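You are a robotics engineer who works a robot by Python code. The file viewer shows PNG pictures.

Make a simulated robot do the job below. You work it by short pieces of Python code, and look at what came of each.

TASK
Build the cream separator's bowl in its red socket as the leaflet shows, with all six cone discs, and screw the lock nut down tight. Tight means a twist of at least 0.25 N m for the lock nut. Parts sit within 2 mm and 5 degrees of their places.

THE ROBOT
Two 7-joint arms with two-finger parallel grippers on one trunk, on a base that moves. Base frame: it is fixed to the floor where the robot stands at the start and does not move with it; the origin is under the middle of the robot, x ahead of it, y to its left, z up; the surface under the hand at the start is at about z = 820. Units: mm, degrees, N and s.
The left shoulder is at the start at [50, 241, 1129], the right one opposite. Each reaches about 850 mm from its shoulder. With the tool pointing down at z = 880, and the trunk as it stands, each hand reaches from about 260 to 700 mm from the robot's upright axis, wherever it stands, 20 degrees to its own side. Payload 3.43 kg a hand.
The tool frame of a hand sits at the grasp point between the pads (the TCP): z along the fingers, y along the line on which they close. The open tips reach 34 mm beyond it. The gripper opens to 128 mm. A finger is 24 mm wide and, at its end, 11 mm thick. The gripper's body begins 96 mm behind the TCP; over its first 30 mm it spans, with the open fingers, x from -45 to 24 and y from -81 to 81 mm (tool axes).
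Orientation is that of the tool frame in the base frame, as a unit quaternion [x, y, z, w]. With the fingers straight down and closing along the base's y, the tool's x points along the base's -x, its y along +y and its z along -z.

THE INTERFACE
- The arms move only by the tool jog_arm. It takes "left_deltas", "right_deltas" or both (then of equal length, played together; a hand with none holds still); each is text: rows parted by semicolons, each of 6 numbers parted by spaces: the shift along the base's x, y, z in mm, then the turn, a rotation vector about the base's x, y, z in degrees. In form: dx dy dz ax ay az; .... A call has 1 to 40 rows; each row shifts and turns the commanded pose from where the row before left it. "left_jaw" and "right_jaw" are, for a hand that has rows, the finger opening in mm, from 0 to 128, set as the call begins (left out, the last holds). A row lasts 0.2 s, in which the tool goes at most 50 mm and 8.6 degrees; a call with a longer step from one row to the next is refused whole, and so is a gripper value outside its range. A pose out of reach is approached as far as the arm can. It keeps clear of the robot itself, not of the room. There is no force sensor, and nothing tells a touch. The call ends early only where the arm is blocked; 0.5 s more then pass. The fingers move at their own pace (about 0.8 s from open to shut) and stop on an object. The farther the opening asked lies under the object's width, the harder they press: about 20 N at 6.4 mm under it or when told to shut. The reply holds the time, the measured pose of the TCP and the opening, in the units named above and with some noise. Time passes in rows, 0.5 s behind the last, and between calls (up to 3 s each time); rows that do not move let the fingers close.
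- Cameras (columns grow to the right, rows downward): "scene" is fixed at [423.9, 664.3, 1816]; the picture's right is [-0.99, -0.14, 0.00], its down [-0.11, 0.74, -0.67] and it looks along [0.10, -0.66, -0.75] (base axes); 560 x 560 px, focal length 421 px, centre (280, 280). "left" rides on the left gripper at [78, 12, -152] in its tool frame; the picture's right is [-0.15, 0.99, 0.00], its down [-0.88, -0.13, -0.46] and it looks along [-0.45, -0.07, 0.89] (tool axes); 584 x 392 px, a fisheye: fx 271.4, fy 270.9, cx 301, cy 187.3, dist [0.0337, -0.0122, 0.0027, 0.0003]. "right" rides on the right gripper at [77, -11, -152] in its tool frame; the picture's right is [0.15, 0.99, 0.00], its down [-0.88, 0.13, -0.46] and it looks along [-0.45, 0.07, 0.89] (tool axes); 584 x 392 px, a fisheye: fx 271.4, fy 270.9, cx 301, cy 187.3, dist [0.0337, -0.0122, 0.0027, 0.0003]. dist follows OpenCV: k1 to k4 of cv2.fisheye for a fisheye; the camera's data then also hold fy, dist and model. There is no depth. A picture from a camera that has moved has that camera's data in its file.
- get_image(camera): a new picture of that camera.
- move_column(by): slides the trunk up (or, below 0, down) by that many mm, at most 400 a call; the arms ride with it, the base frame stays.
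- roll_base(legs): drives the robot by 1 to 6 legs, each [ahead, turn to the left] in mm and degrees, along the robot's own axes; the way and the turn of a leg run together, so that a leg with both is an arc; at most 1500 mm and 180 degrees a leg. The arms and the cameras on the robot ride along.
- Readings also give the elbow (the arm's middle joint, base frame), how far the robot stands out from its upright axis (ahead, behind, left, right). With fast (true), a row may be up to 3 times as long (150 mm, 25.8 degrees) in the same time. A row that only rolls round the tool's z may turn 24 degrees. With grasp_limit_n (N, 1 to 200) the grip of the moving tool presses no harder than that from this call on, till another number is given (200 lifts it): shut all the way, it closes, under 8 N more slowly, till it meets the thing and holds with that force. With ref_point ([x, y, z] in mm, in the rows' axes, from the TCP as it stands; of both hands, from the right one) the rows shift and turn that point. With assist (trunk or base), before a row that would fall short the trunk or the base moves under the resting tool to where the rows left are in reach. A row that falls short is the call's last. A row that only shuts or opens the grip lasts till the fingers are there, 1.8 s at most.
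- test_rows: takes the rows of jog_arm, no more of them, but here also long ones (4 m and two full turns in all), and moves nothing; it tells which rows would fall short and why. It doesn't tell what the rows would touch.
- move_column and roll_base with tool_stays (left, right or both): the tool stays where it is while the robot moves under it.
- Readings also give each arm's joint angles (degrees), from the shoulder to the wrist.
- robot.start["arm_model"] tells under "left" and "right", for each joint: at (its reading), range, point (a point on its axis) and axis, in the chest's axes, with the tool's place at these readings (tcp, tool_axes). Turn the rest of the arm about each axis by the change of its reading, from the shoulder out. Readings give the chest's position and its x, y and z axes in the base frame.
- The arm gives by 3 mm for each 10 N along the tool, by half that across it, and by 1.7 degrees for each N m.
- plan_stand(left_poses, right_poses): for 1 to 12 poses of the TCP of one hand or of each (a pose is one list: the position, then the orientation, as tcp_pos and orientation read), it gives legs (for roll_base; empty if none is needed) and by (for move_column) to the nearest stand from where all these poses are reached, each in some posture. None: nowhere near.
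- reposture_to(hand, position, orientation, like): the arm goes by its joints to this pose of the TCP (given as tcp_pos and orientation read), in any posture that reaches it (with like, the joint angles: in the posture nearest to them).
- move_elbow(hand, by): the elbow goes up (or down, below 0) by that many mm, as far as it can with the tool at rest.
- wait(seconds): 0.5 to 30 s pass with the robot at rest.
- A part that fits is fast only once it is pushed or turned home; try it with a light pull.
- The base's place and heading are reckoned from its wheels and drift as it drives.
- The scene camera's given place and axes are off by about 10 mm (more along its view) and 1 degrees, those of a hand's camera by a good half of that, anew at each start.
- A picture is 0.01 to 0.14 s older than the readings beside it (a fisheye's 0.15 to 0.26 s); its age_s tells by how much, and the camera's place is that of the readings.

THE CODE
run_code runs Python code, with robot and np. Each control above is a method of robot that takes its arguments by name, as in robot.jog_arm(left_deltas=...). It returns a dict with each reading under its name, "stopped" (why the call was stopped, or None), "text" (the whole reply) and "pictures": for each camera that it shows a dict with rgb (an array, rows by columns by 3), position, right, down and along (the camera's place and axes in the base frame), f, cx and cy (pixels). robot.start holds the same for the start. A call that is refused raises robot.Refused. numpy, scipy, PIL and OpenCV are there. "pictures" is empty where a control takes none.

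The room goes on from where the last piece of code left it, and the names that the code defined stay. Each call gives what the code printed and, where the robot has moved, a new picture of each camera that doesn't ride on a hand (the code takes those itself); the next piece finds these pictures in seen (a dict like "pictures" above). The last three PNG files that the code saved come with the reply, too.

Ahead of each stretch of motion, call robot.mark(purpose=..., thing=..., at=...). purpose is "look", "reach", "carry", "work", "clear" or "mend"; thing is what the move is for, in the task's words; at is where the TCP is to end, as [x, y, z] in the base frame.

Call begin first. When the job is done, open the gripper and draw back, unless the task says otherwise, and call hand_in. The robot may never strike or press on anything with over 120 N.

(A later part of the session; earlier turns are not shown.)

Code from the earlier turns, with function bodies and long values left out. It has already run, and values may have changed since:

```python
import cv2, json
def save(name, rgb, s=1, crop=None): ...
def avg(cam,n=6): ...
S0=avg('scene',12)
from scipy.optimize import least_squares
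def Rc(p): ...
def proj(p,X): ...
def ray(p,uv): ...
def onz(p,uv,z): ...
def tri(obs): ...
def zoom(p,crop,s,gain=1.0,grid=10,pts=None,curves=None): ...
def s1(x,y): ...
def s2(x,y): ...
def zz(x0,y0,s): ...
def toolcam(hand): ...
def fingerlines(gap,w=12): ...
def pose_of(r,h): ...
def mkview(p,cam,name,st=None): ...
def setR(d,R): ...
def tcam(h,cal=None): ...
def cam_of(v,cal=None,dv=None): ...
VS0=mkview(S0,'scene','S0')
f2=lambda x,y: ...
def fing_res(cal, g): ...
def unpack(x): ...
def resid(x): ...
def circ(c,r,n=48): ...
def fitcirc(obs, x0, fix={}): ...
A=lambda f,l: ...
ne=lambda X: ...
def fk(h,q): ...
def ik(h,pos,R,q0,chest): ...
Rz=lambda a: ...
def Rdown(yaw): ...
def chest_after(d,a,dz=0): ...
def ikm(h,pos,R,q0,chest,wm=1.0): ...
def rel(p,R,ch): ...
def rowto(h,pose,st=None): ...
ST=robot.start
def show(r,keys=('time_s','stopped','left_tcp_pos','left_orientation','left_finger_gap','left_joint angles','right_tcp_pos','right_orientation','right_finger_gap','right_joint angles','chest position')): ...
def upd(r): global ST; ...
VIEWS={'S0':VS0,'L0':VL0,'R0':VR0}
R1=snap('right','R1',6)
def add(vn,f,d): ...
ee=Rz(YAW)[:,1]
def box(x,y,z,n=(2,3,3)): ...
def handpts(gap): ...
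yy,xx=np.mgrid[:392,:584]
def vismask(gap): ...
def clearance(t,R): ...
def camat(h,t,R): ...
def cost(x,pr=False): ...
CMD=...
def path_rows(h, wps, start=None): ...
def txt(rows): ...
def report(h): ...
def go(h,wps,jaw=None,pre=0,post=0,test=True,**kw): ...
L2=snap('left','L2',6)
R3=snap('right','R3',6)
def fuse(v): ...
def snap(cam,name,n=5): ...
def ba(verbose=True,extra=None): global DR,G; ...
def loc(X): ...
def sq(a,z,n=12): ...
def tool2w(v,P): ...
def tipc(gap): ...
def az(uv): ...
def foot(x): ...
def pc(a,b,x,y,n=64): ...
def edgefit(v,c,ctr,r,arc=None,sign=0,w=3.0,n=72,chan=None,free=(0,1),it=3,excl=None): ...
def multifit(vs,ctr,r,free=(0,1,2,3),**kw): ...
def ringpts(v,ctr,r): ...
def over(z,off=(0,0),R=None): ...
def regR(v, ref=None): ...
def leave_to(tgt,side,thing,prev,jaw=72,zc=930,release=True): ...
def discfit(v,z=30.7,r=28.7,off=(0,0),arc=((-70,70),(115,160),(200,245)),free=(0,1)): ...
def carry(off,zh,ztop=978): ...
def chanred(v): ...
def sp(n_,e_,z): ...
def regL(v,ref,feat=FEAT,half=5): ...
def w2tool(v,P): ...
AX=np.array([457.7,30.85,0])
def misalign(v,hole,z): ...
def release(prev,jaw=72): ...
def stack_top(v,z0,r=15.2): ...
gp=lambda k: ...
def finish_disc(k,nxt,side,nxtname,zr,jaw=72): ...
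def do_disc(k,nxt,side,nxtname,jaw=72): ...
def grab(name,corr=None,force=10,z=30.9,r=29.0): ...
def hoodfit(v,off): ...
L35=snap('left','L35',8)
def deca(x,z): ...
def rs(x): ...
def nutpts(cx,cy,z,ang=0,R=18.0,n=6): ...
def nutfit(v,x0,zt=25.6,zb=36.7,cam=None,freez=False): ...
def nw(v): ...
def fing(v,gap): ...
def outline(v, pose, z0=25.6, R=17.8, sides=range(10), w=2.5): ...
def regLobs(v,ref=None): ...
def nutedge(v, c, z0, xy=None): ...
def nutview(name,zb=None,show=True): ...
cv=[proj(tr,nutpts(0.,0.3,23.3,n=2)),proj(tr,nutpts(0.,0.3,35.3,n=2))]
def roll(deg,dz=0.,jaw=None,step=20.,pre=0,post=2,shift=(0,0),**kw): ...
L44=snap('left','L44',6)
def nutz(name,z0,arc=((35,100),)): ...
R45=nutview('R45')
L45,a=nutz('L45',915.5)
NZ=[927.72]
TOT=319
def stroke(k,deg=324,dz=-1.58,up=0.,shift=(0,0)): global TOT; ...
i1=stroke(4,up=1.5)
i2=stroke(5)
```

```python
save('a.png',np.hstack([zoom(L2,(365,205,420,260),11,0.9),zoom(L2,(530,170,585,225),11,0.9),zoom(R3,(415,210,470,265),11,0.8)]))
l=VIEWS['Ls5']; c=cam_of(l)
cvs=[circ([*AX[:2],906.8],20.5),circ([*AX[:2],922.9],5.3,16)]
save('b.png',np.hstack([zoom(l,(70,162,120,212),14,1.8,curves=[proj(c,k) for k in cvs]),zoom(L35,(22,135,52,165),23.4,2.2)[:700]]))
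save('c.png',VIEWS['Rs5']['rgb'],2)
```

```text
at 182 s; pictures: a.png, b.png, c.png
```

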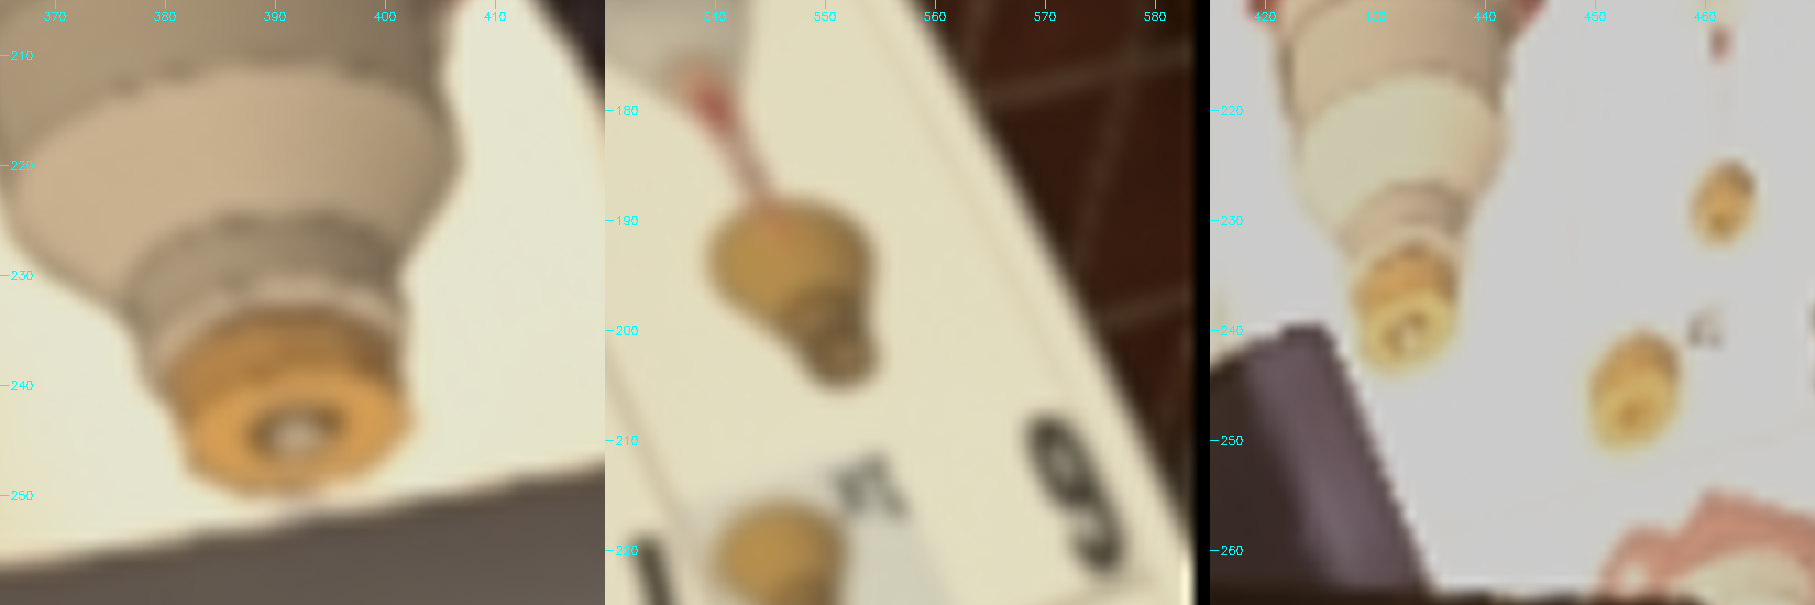

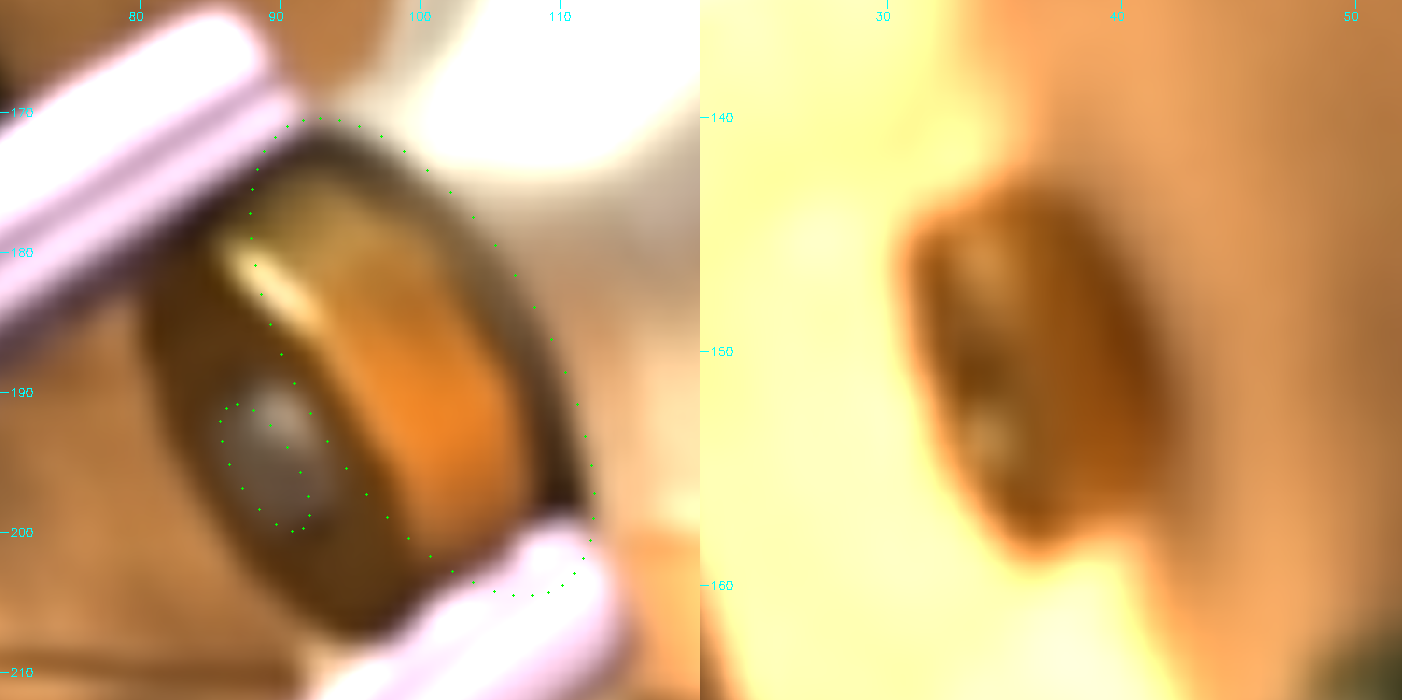

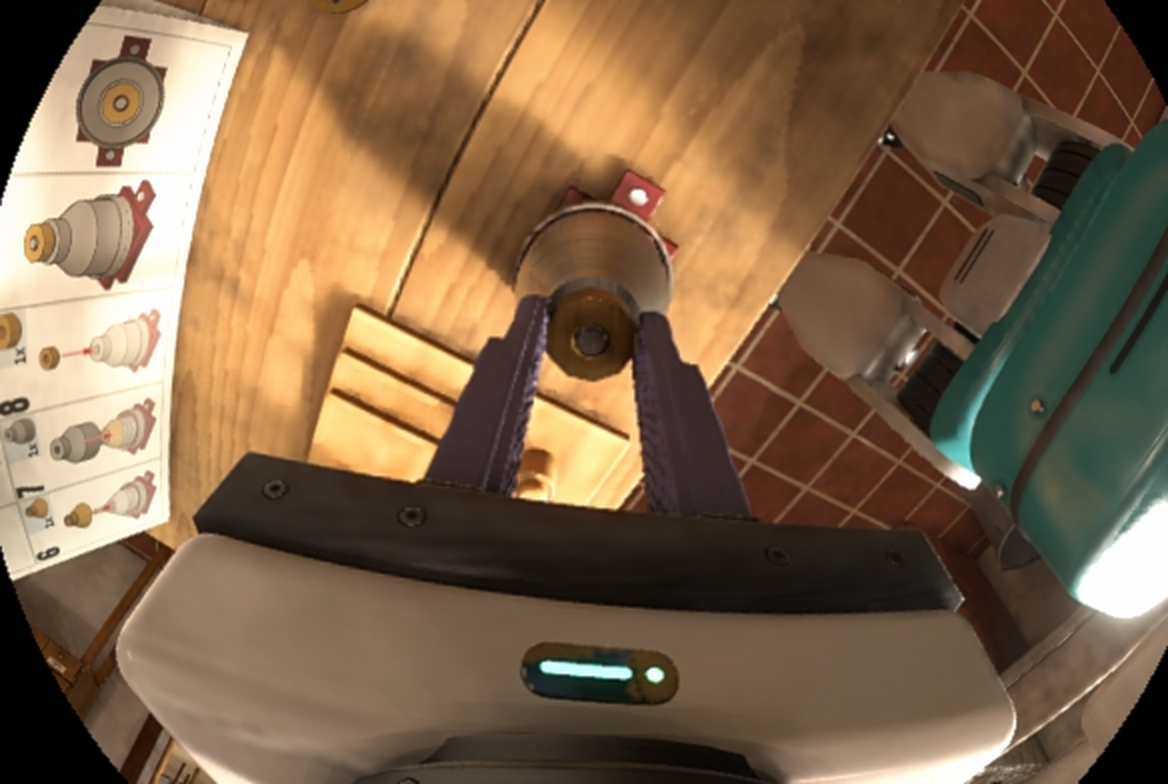

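```python
v=VIEWS['Rs5']; V=avg('right',10); v2=dict(v); v2['frgb']=V['frgb']
c=cam_of(v)
# the leaflet's plane from its corners
BL=onz(cam_of(VS0),(144,428),822)[0]; BR=onz(cam_of(VS0),(234.7,303.7),822)[0]
TLc,_=tri([(cam_of(VS0),np.array([48,688])/3.2+[39.7,129.7]),(cam_of(R1),np.array([1081,706])/2-.25)]); print(BL,BR,TLc)
ux=(BR-BL); uy=TLc-BL; uy-=ux*(uy@ux)/(ux@ux)
a,b=np.meshgrid(np.linspace(0.38,1.0,1500),np.linspace(0.52,0.0,int(1500/0.62*0.52*np.linalg.norm(uy)/np.linalg.norm(ux))))
P=BL+a[...,None]*ux+b[...,None]*uy; uv=proj(c,P.reshape(-1,3)).reshape(*a.shape,2).astype(np.float32)
im=cv2.remap(V['frgb'].astype(np.float32),uv[...,0],uv[...,1],cv2.INTER_CUBIC); save('a.png',np.clip(im,0,255))
save('b.png',zoom(L35,(22,135,52,165),24,1.8,curves=[proj(cam_of(L35),circ([294.2,-292.8,z],17.5,20)) for z in(820,835)]))
```

```text
[810.75 315.86 822.  ] [676.67 -84.22 822.  ] [ 950.54  268.3  1085.27]
at 182 s; pictures: a.png, b.png
```

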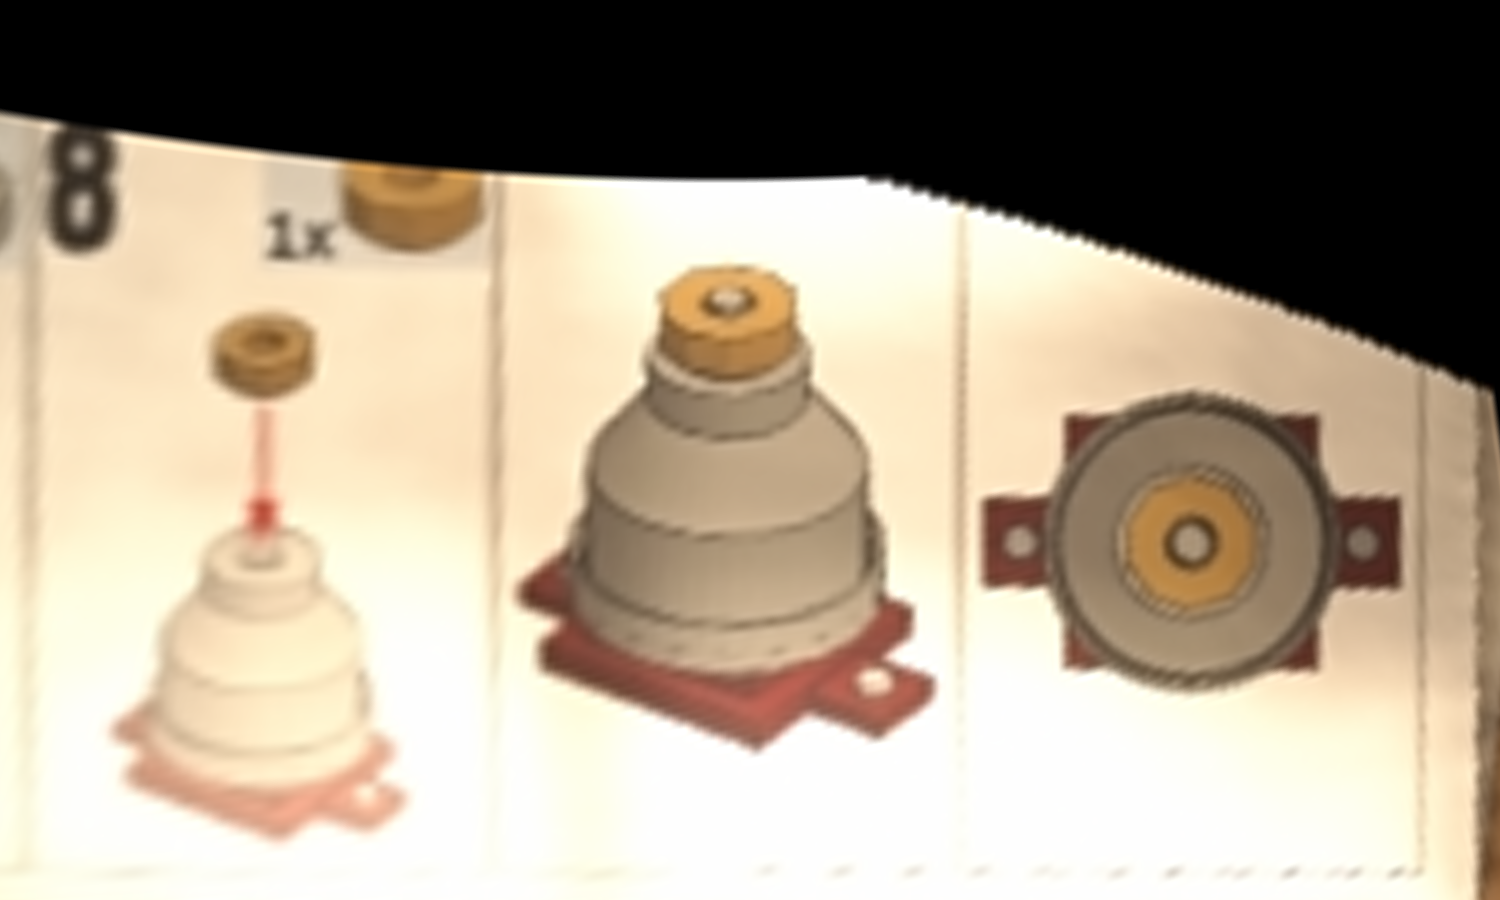

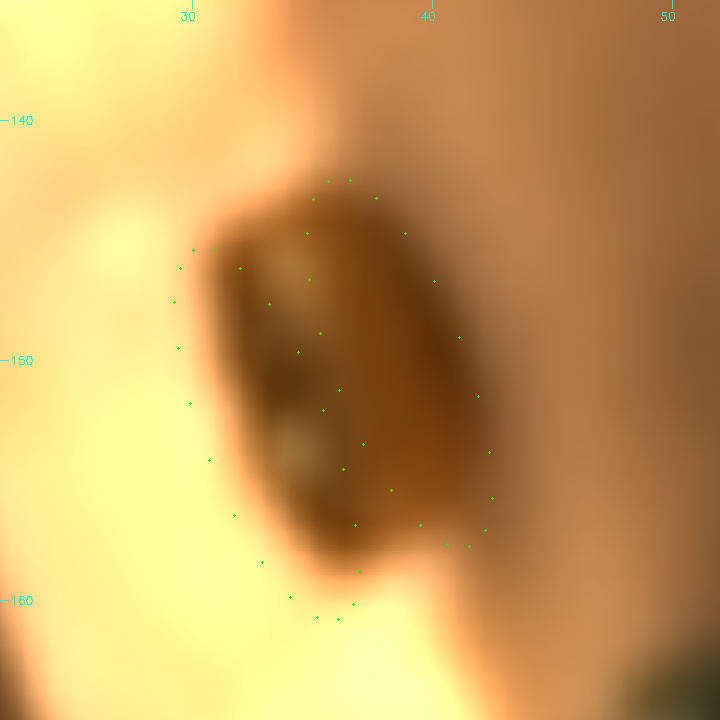

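```python
def yawdiff(a,b):
    # turn of the hand about the vertical between two pictures, from the fixed background
    ga,gb=[cv2.cvtColor(np.clip(v['frgb'],0,255).astype(np.uint8),cv2.COLOR_RGB2GRAY) for v in(a,b)]
    m=np.zeros_like(ga); m[8:215,25:560]=255; m[130:,205:385]=0; m[np.hypot(xx-301,yy-187)>280]=0
    m[:,385:]=0
    p0=cv2.goodFeaturesToTrack(ga,200,0.01,6,mask=m); p1,st,er=cv2.calcOpticalFlowPyrLK(ga,gb,p0,None,winSize=(15,15),maxLevel=2,criteria=(3,50,0.001))
    p0,p1=p0[st[:,0]==1,0],p1[st[:,0]==1,0]; c0=cam_of(a); P=onz(c0,p0,822.)
    n=np.cross(ux,uy); n/=np.linalg.norm(n); d=ray(c0,p0); t=((BL-c0['position'])@n)/(d@n); Q=c0['position']+d*t[:,None]; lf=(t>0)&(Q[:,2]>822); P[lf]=Q[lf]
    s=least_squares(lambda d:np.r_[(proj(cam_of(a,dv=d),P)-p1).ravel()/.15,d/[2,2,2,.5,.5,3]],np.zeros(6),loss='cauchy'); return s.x,len(P),np.median(np.abs(s.fun))*.15
robot.mark(purpose='work',thing='lock nut (tighten)',at=CMD['right'][0].tolist())
Ra=snap('right','Ra',8)
roll(-9,0,jaw=0,step=3,pre=1,post=2,grasp_limit_n=200)
Rb=snap('right','Rb',8); Lb,a=nutz('Lb',910); print('turned',yawdiff(Ra,Rb))
robot.mark(purpose='clear',thing='lock nut',at=CMD['right'][0].tolist())
go('right',[],jaw=60,post=3)
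Rc_=snap('right','Rc',8); Lc,a=nutz('Lc',910); d=yawdiff(Rb,Rc_); print('spring back',d,'-> N m',-d[0][5]/1.7)
save('a.png',np.hstack([zoom(v,(262,130,330,196),8,1.6,curves=cv) for v in(Ra,Rb,Rc_)]))
```

```text
t=183.2 right tcp [456.9  32.8 945.9] err [-0.64  1.67  1.26] rot [ 0.06 -0.25  0.62] gap 35.3 q [108, -14, -98, 78, -70, 82, 170] chestz 1124.1 stopped None
  nut top z 922.42 0.13 14
turned (array([ 0.05, -0.56, -0.58,  0.15, -0.16, -8.98]), 152, np.float64(0.7980552045847561))
t=184.4 right tcp [456.9  32.8 946. ] err [-0.64  1.67  1.36] rot [ 0.08 -0.09  0.3 ] gap 60.2 q [108, -14, -98, 78, -70, 82, 170] chestz 1124.1 stopped None
  nut top z 922.45 0.13 14
spring back (array([ 0.09,  0.09, -0.08, -0.03, -0.02, -0.44]), 147, np.float64(0.10491709001642137)) -> N m 0.26050791981608135
at 184 s; pictures: scene, a.png
```

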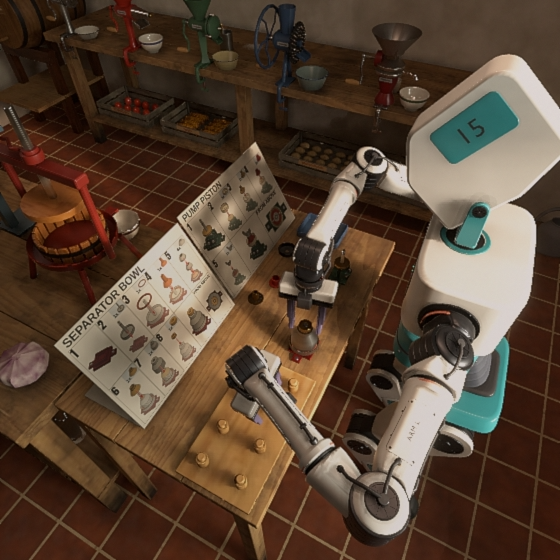

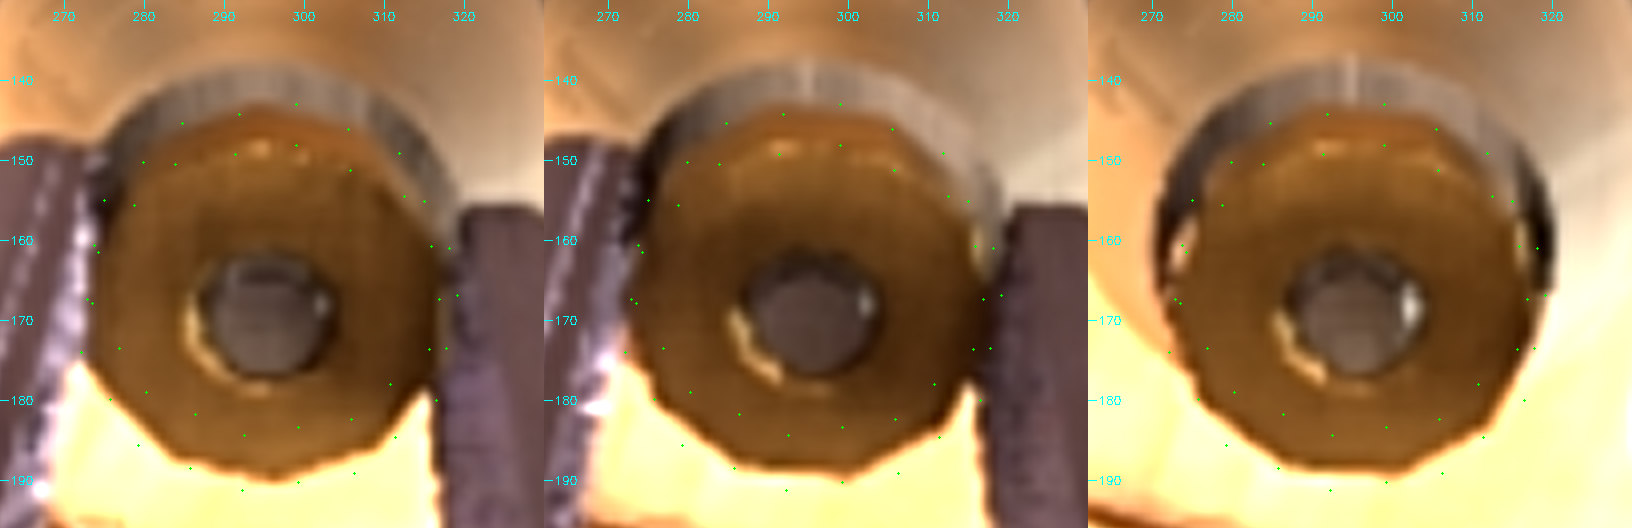

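```python
robot.mark(purpose='work',thing='lock nut (final tightening across flats)',at=CMD['right'][0].tolist())
roll(65,-0.5,jaw=45,step=20,post=0)
go('right',[],jaw=0,post=3,grasp_limit_n=200)
Rd=snap('right','Rd',8)
roll(-5,0,step=1.7,post=1)
Re=snap('right','Re',8); print('turned of -5:',yawdiff(Rd,Re))
save('a.png',np.hstack([zoom(v,(262,130,330,196),9,1.6,curves=cv) for v in(Rd,Re)]))
```

```text
t=185.7 right tcp [459.   32.9 943.6] err [ 1.46  1.77 -0.54] rot [0.07 0.22 0.48] gap 45.4 q [104, -14, -93, 77, -75, 86, 106] chestz 1124.1 stopped None
t=186.8 right tcp [457.3  32.7 943.7] err [-0.24  1.57 -0.44] rot [0.07 0.22 0.48] gap 33.1 q [104, -14, -94, 77, -75, 86, 106] chestz 1124.1 stopped None
t=187.9 right tcp [457.   32.3 943.7] err [-0.54  1.17 -0.44] rot [-0.03  0.25  1.28] gap 33.1 q [104, -14, -94, 78, -75, 86, 110] chestz 1124.1 stopped None
turned of -5: (array([-0.07, -0.14, -0.52, -0.1 ,  0.09, -3.77]), 159, np.float64(0.34038916566041166))
at 188 s; pictures: scene, a.png
```

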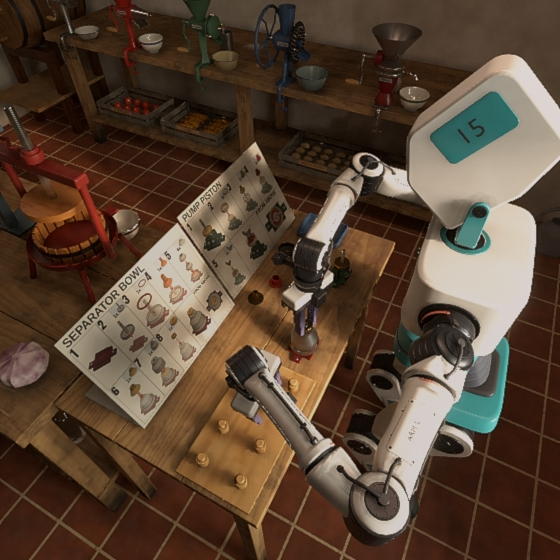

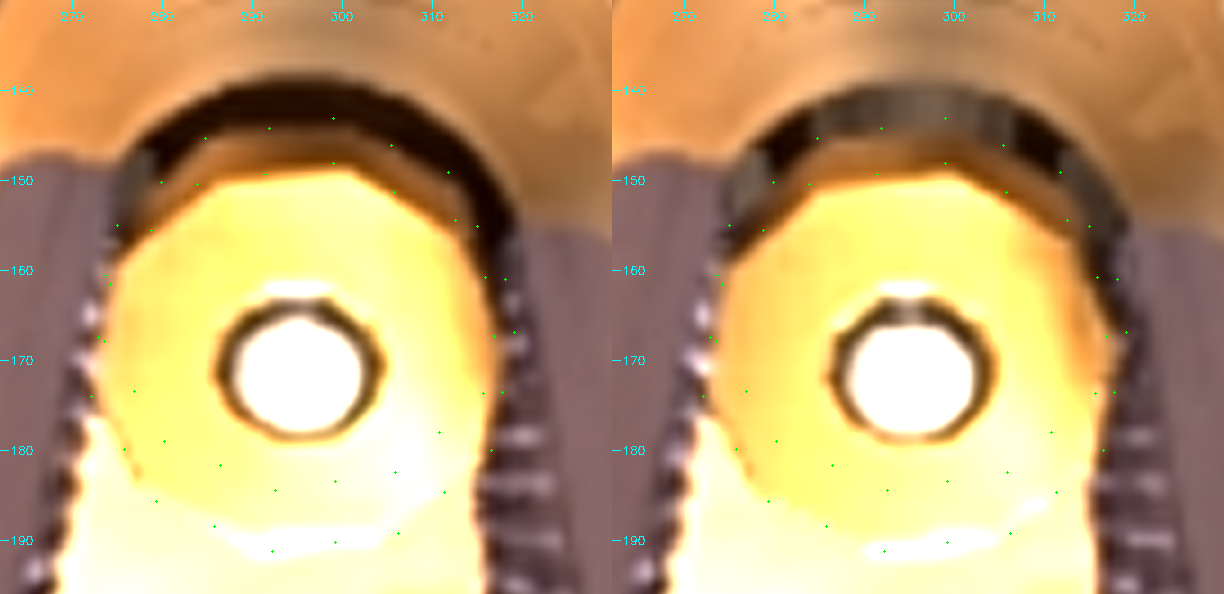

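```python
roll(-4,0,step=1.4,post=1)
Rf=snap('right','Rf',8); print('turned of -4:',yawdiff(Re,Rf))
robot.mark(purpose='clear',thing='lock nut',at=CMD['right'][0].tolist())
go('right',[],jaw=70,post=3)
Rg=snap('right','Rg',8); d=yawdiff(Rf,Rg); print('spring back',d,'-> N m',-d[0][5]/1.7); Lg,a=nutz('Lg',910)
save('a.png',np.hstack([zoom(v,(262,130,330,196),9,1.0,curves=cv) for v in(Rf,Rg)]))
```

```text
t=188.8 right tcp [456.8  32.4 943.7] err [-0.74  1.27 -0.44] rot [0.04 0.11 1.04] gap 33.2 q [104, -14, -94, 78, -74, 86, 114] chestz 1124.1 stopped None
turned of -4: (array([-0.53,  0.24, -0.56, -0.09, -0.18, -3.45]), 163, np.float64(0.2911951119356928))
t=190.0 right tcp [456.8  32.3 943.7] err [-0.74  1.17 -0.44] rot [0.08 0.21 0.53] gap 70.2 q [104, -14, -94, 78, -74, 86, 115] chestz 1124.1 stopped None
spring back (array([-0.1 ,  0.1 , -0.2 , -0.02, -0.09, -1.47]), 140, np.float64(0.1666338228356068)) -> N m 0.8648522453956557
  nut top z 922.72 0.07 14
at 190 s; pictures: scene, a.png
```

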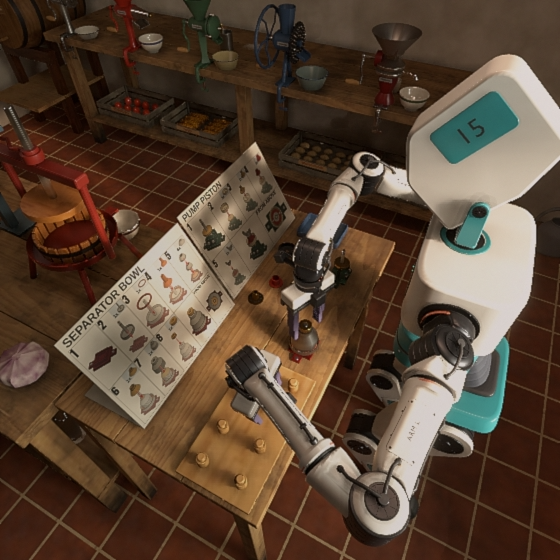

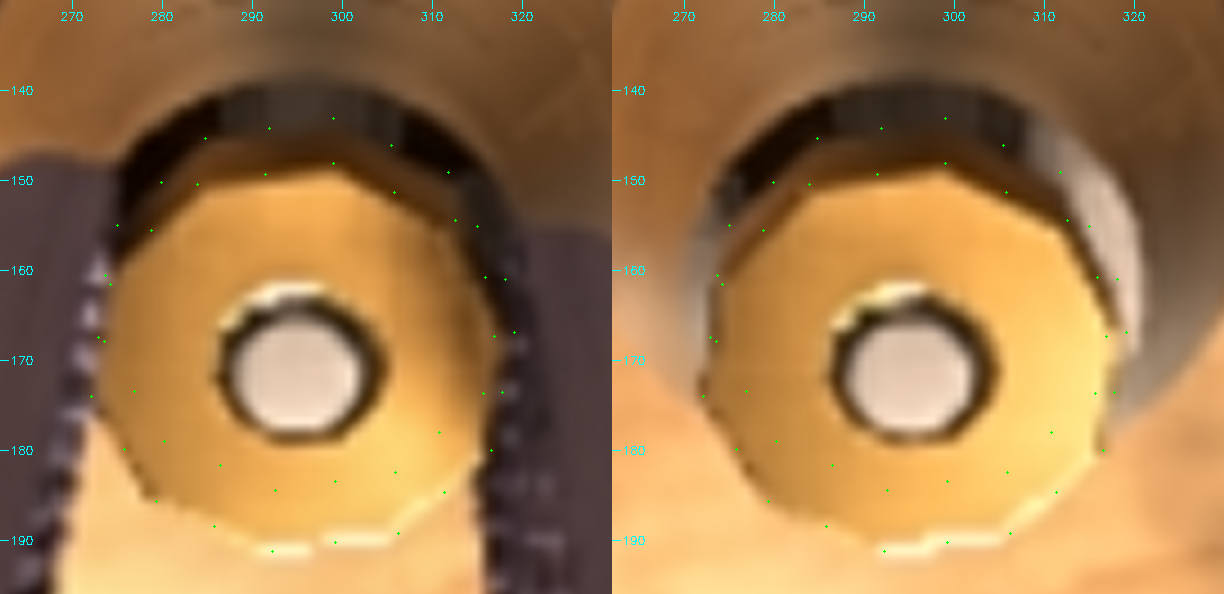

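```python
p0=CMD['right'][0]; PE=p0+[0,0,85]-ee*150
robot.mark(purpose='clear',thing='finished bowl',at=PE.tolist())
go('right',[(p0+[0,0,75],None,30,35),(PE,None,40)],jaw=100,post=2)
Rz_=snap('right','Rend',8); Le=snap('left','Lend',8); Se=avg('scene',8); c=regLobs(Le)
cvs=[circ([*AX[:2],906.8],20.5),circ([*AX[:2],922.6],17.5,20),circ([*AX[:2],850.7],39.5)]
save('a.png',np.hstack([zoom(Le,(65,115,195,225),6,1.3,curves=[proj(c,k) for k in cvs]),zoom(Se,(270,305,340,375),660/70,1.4)[:660]]))
save('b.png',Rz_['rgb'],2)
save('c.png',np.hstack([zoom(S0,(150,200,400,450),3.2,1.4,grid=0),zoom(Se,(150,200,400,450),3.2,1.4,grid=0)]))
```

```text
t=192.2 right tcp [ 409.7 -110.5 1030.5] err [1.14 0.15 1.36] rot [0.08 0.21 0.53] gap 100.4 q [112, 14, -86, 103, -67, 94, 115] chestz 1124.1 stopped None
at 192 s; pictures: scene, a.png, b.png, c.png
```

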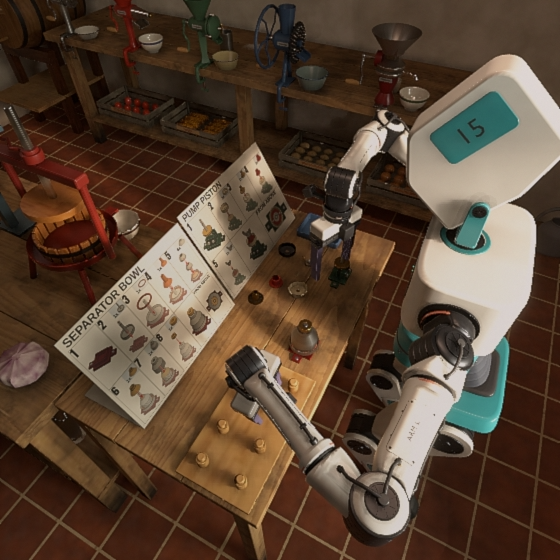

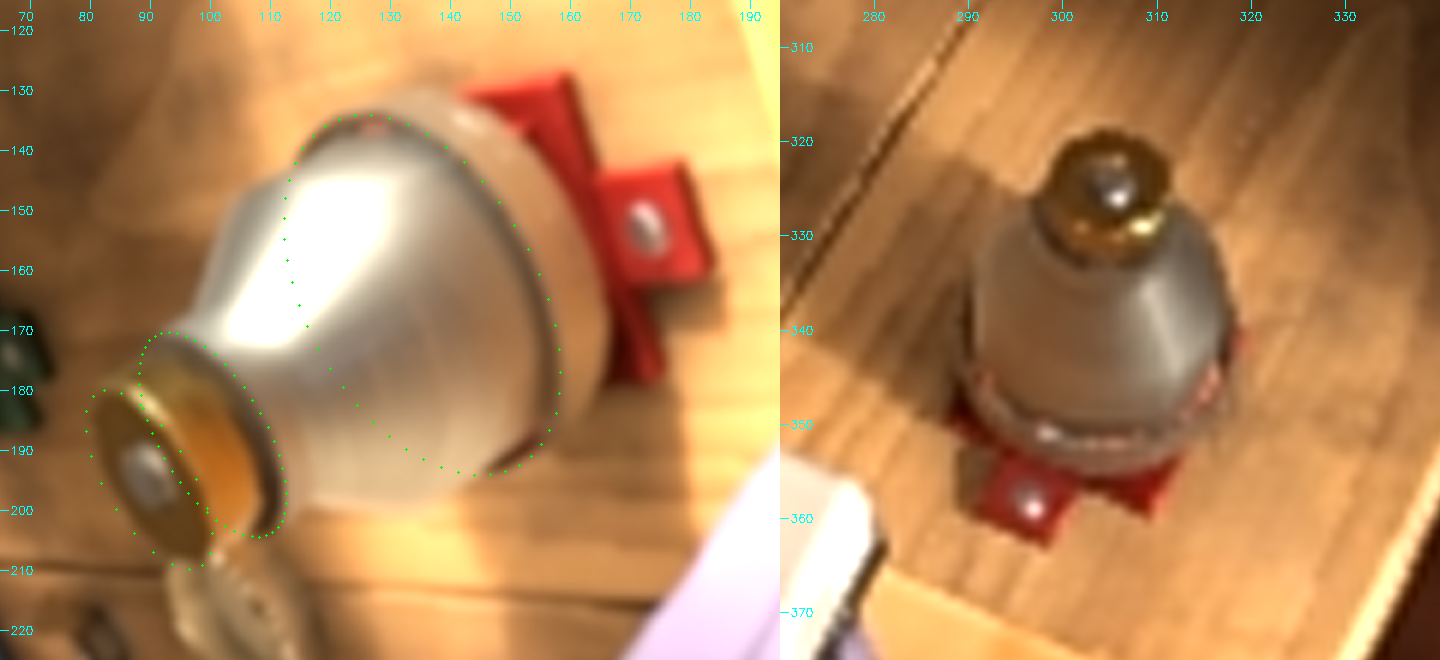

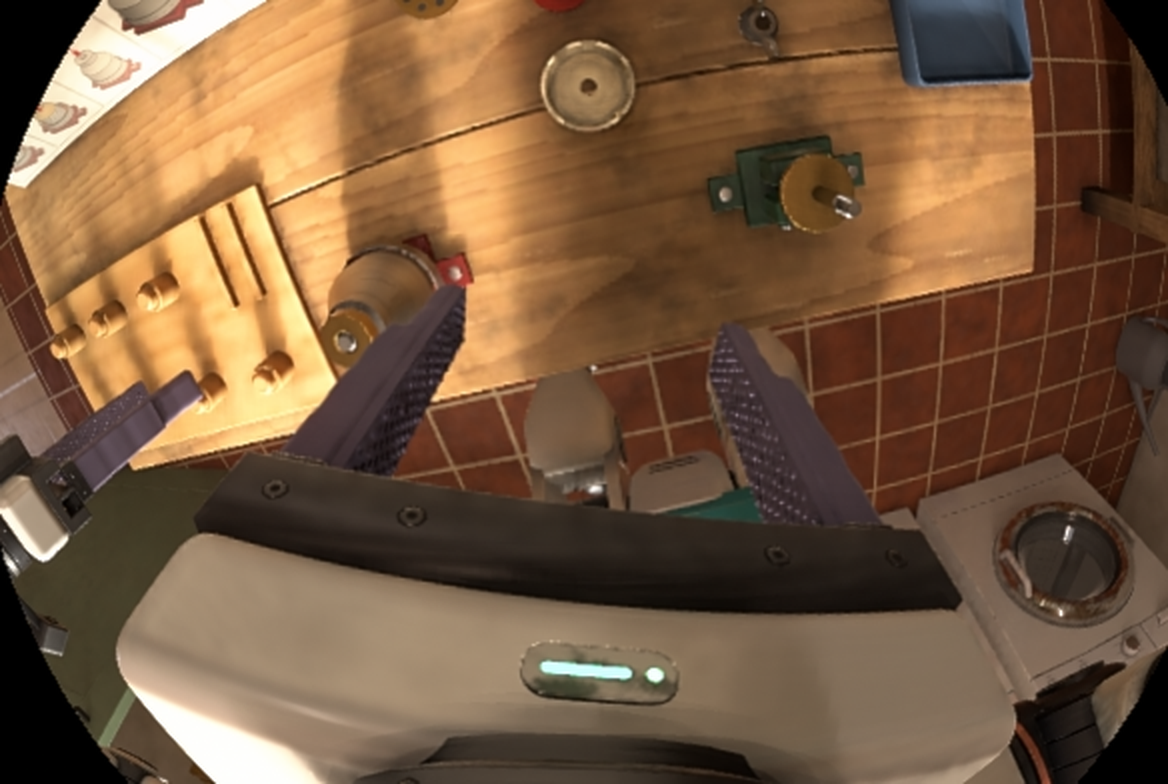

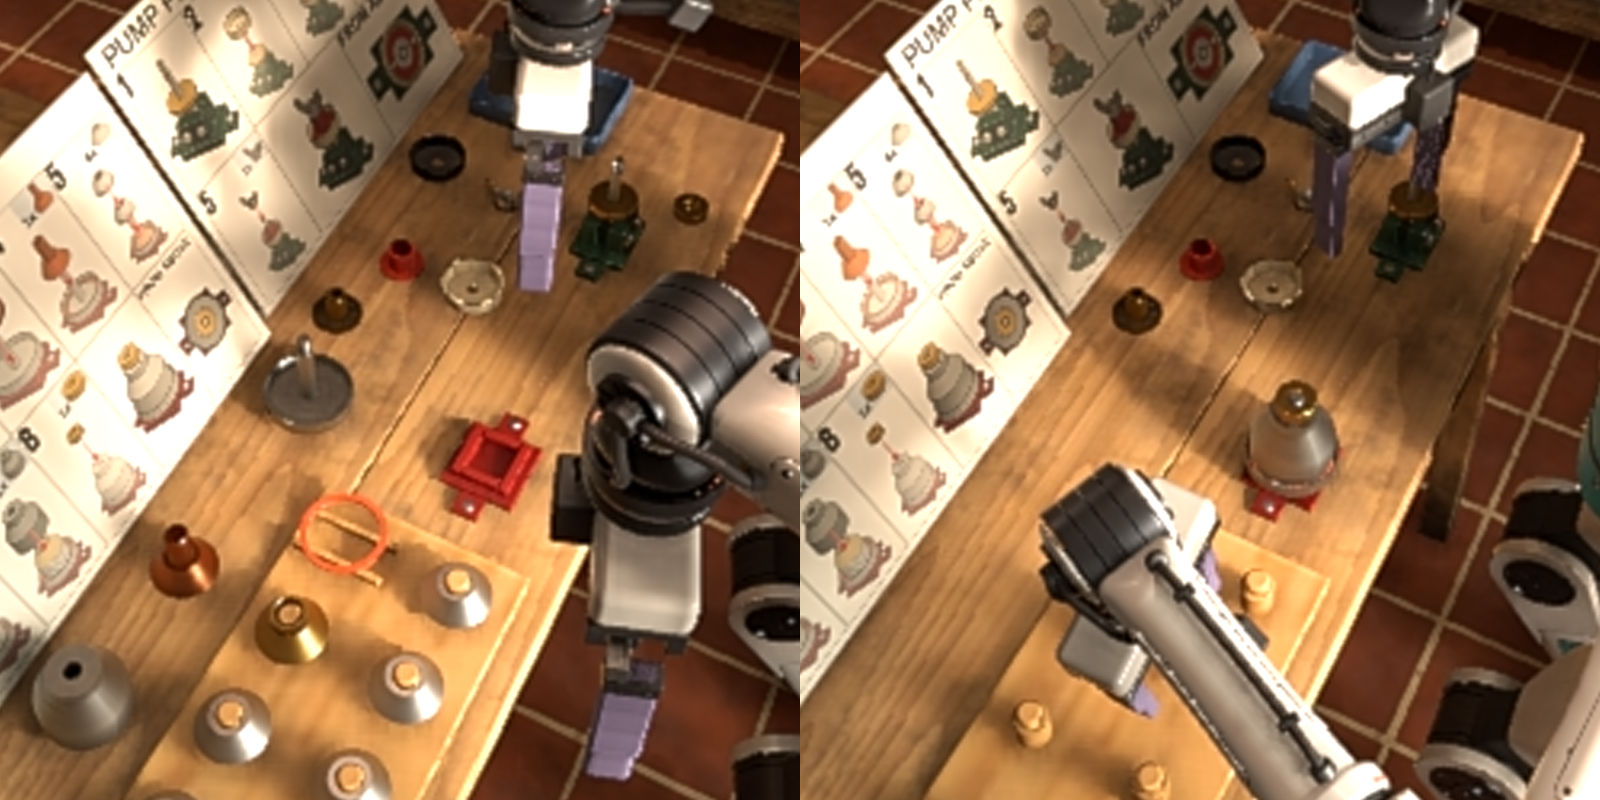

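Request:
hand_in()

```text
Handed in.
```

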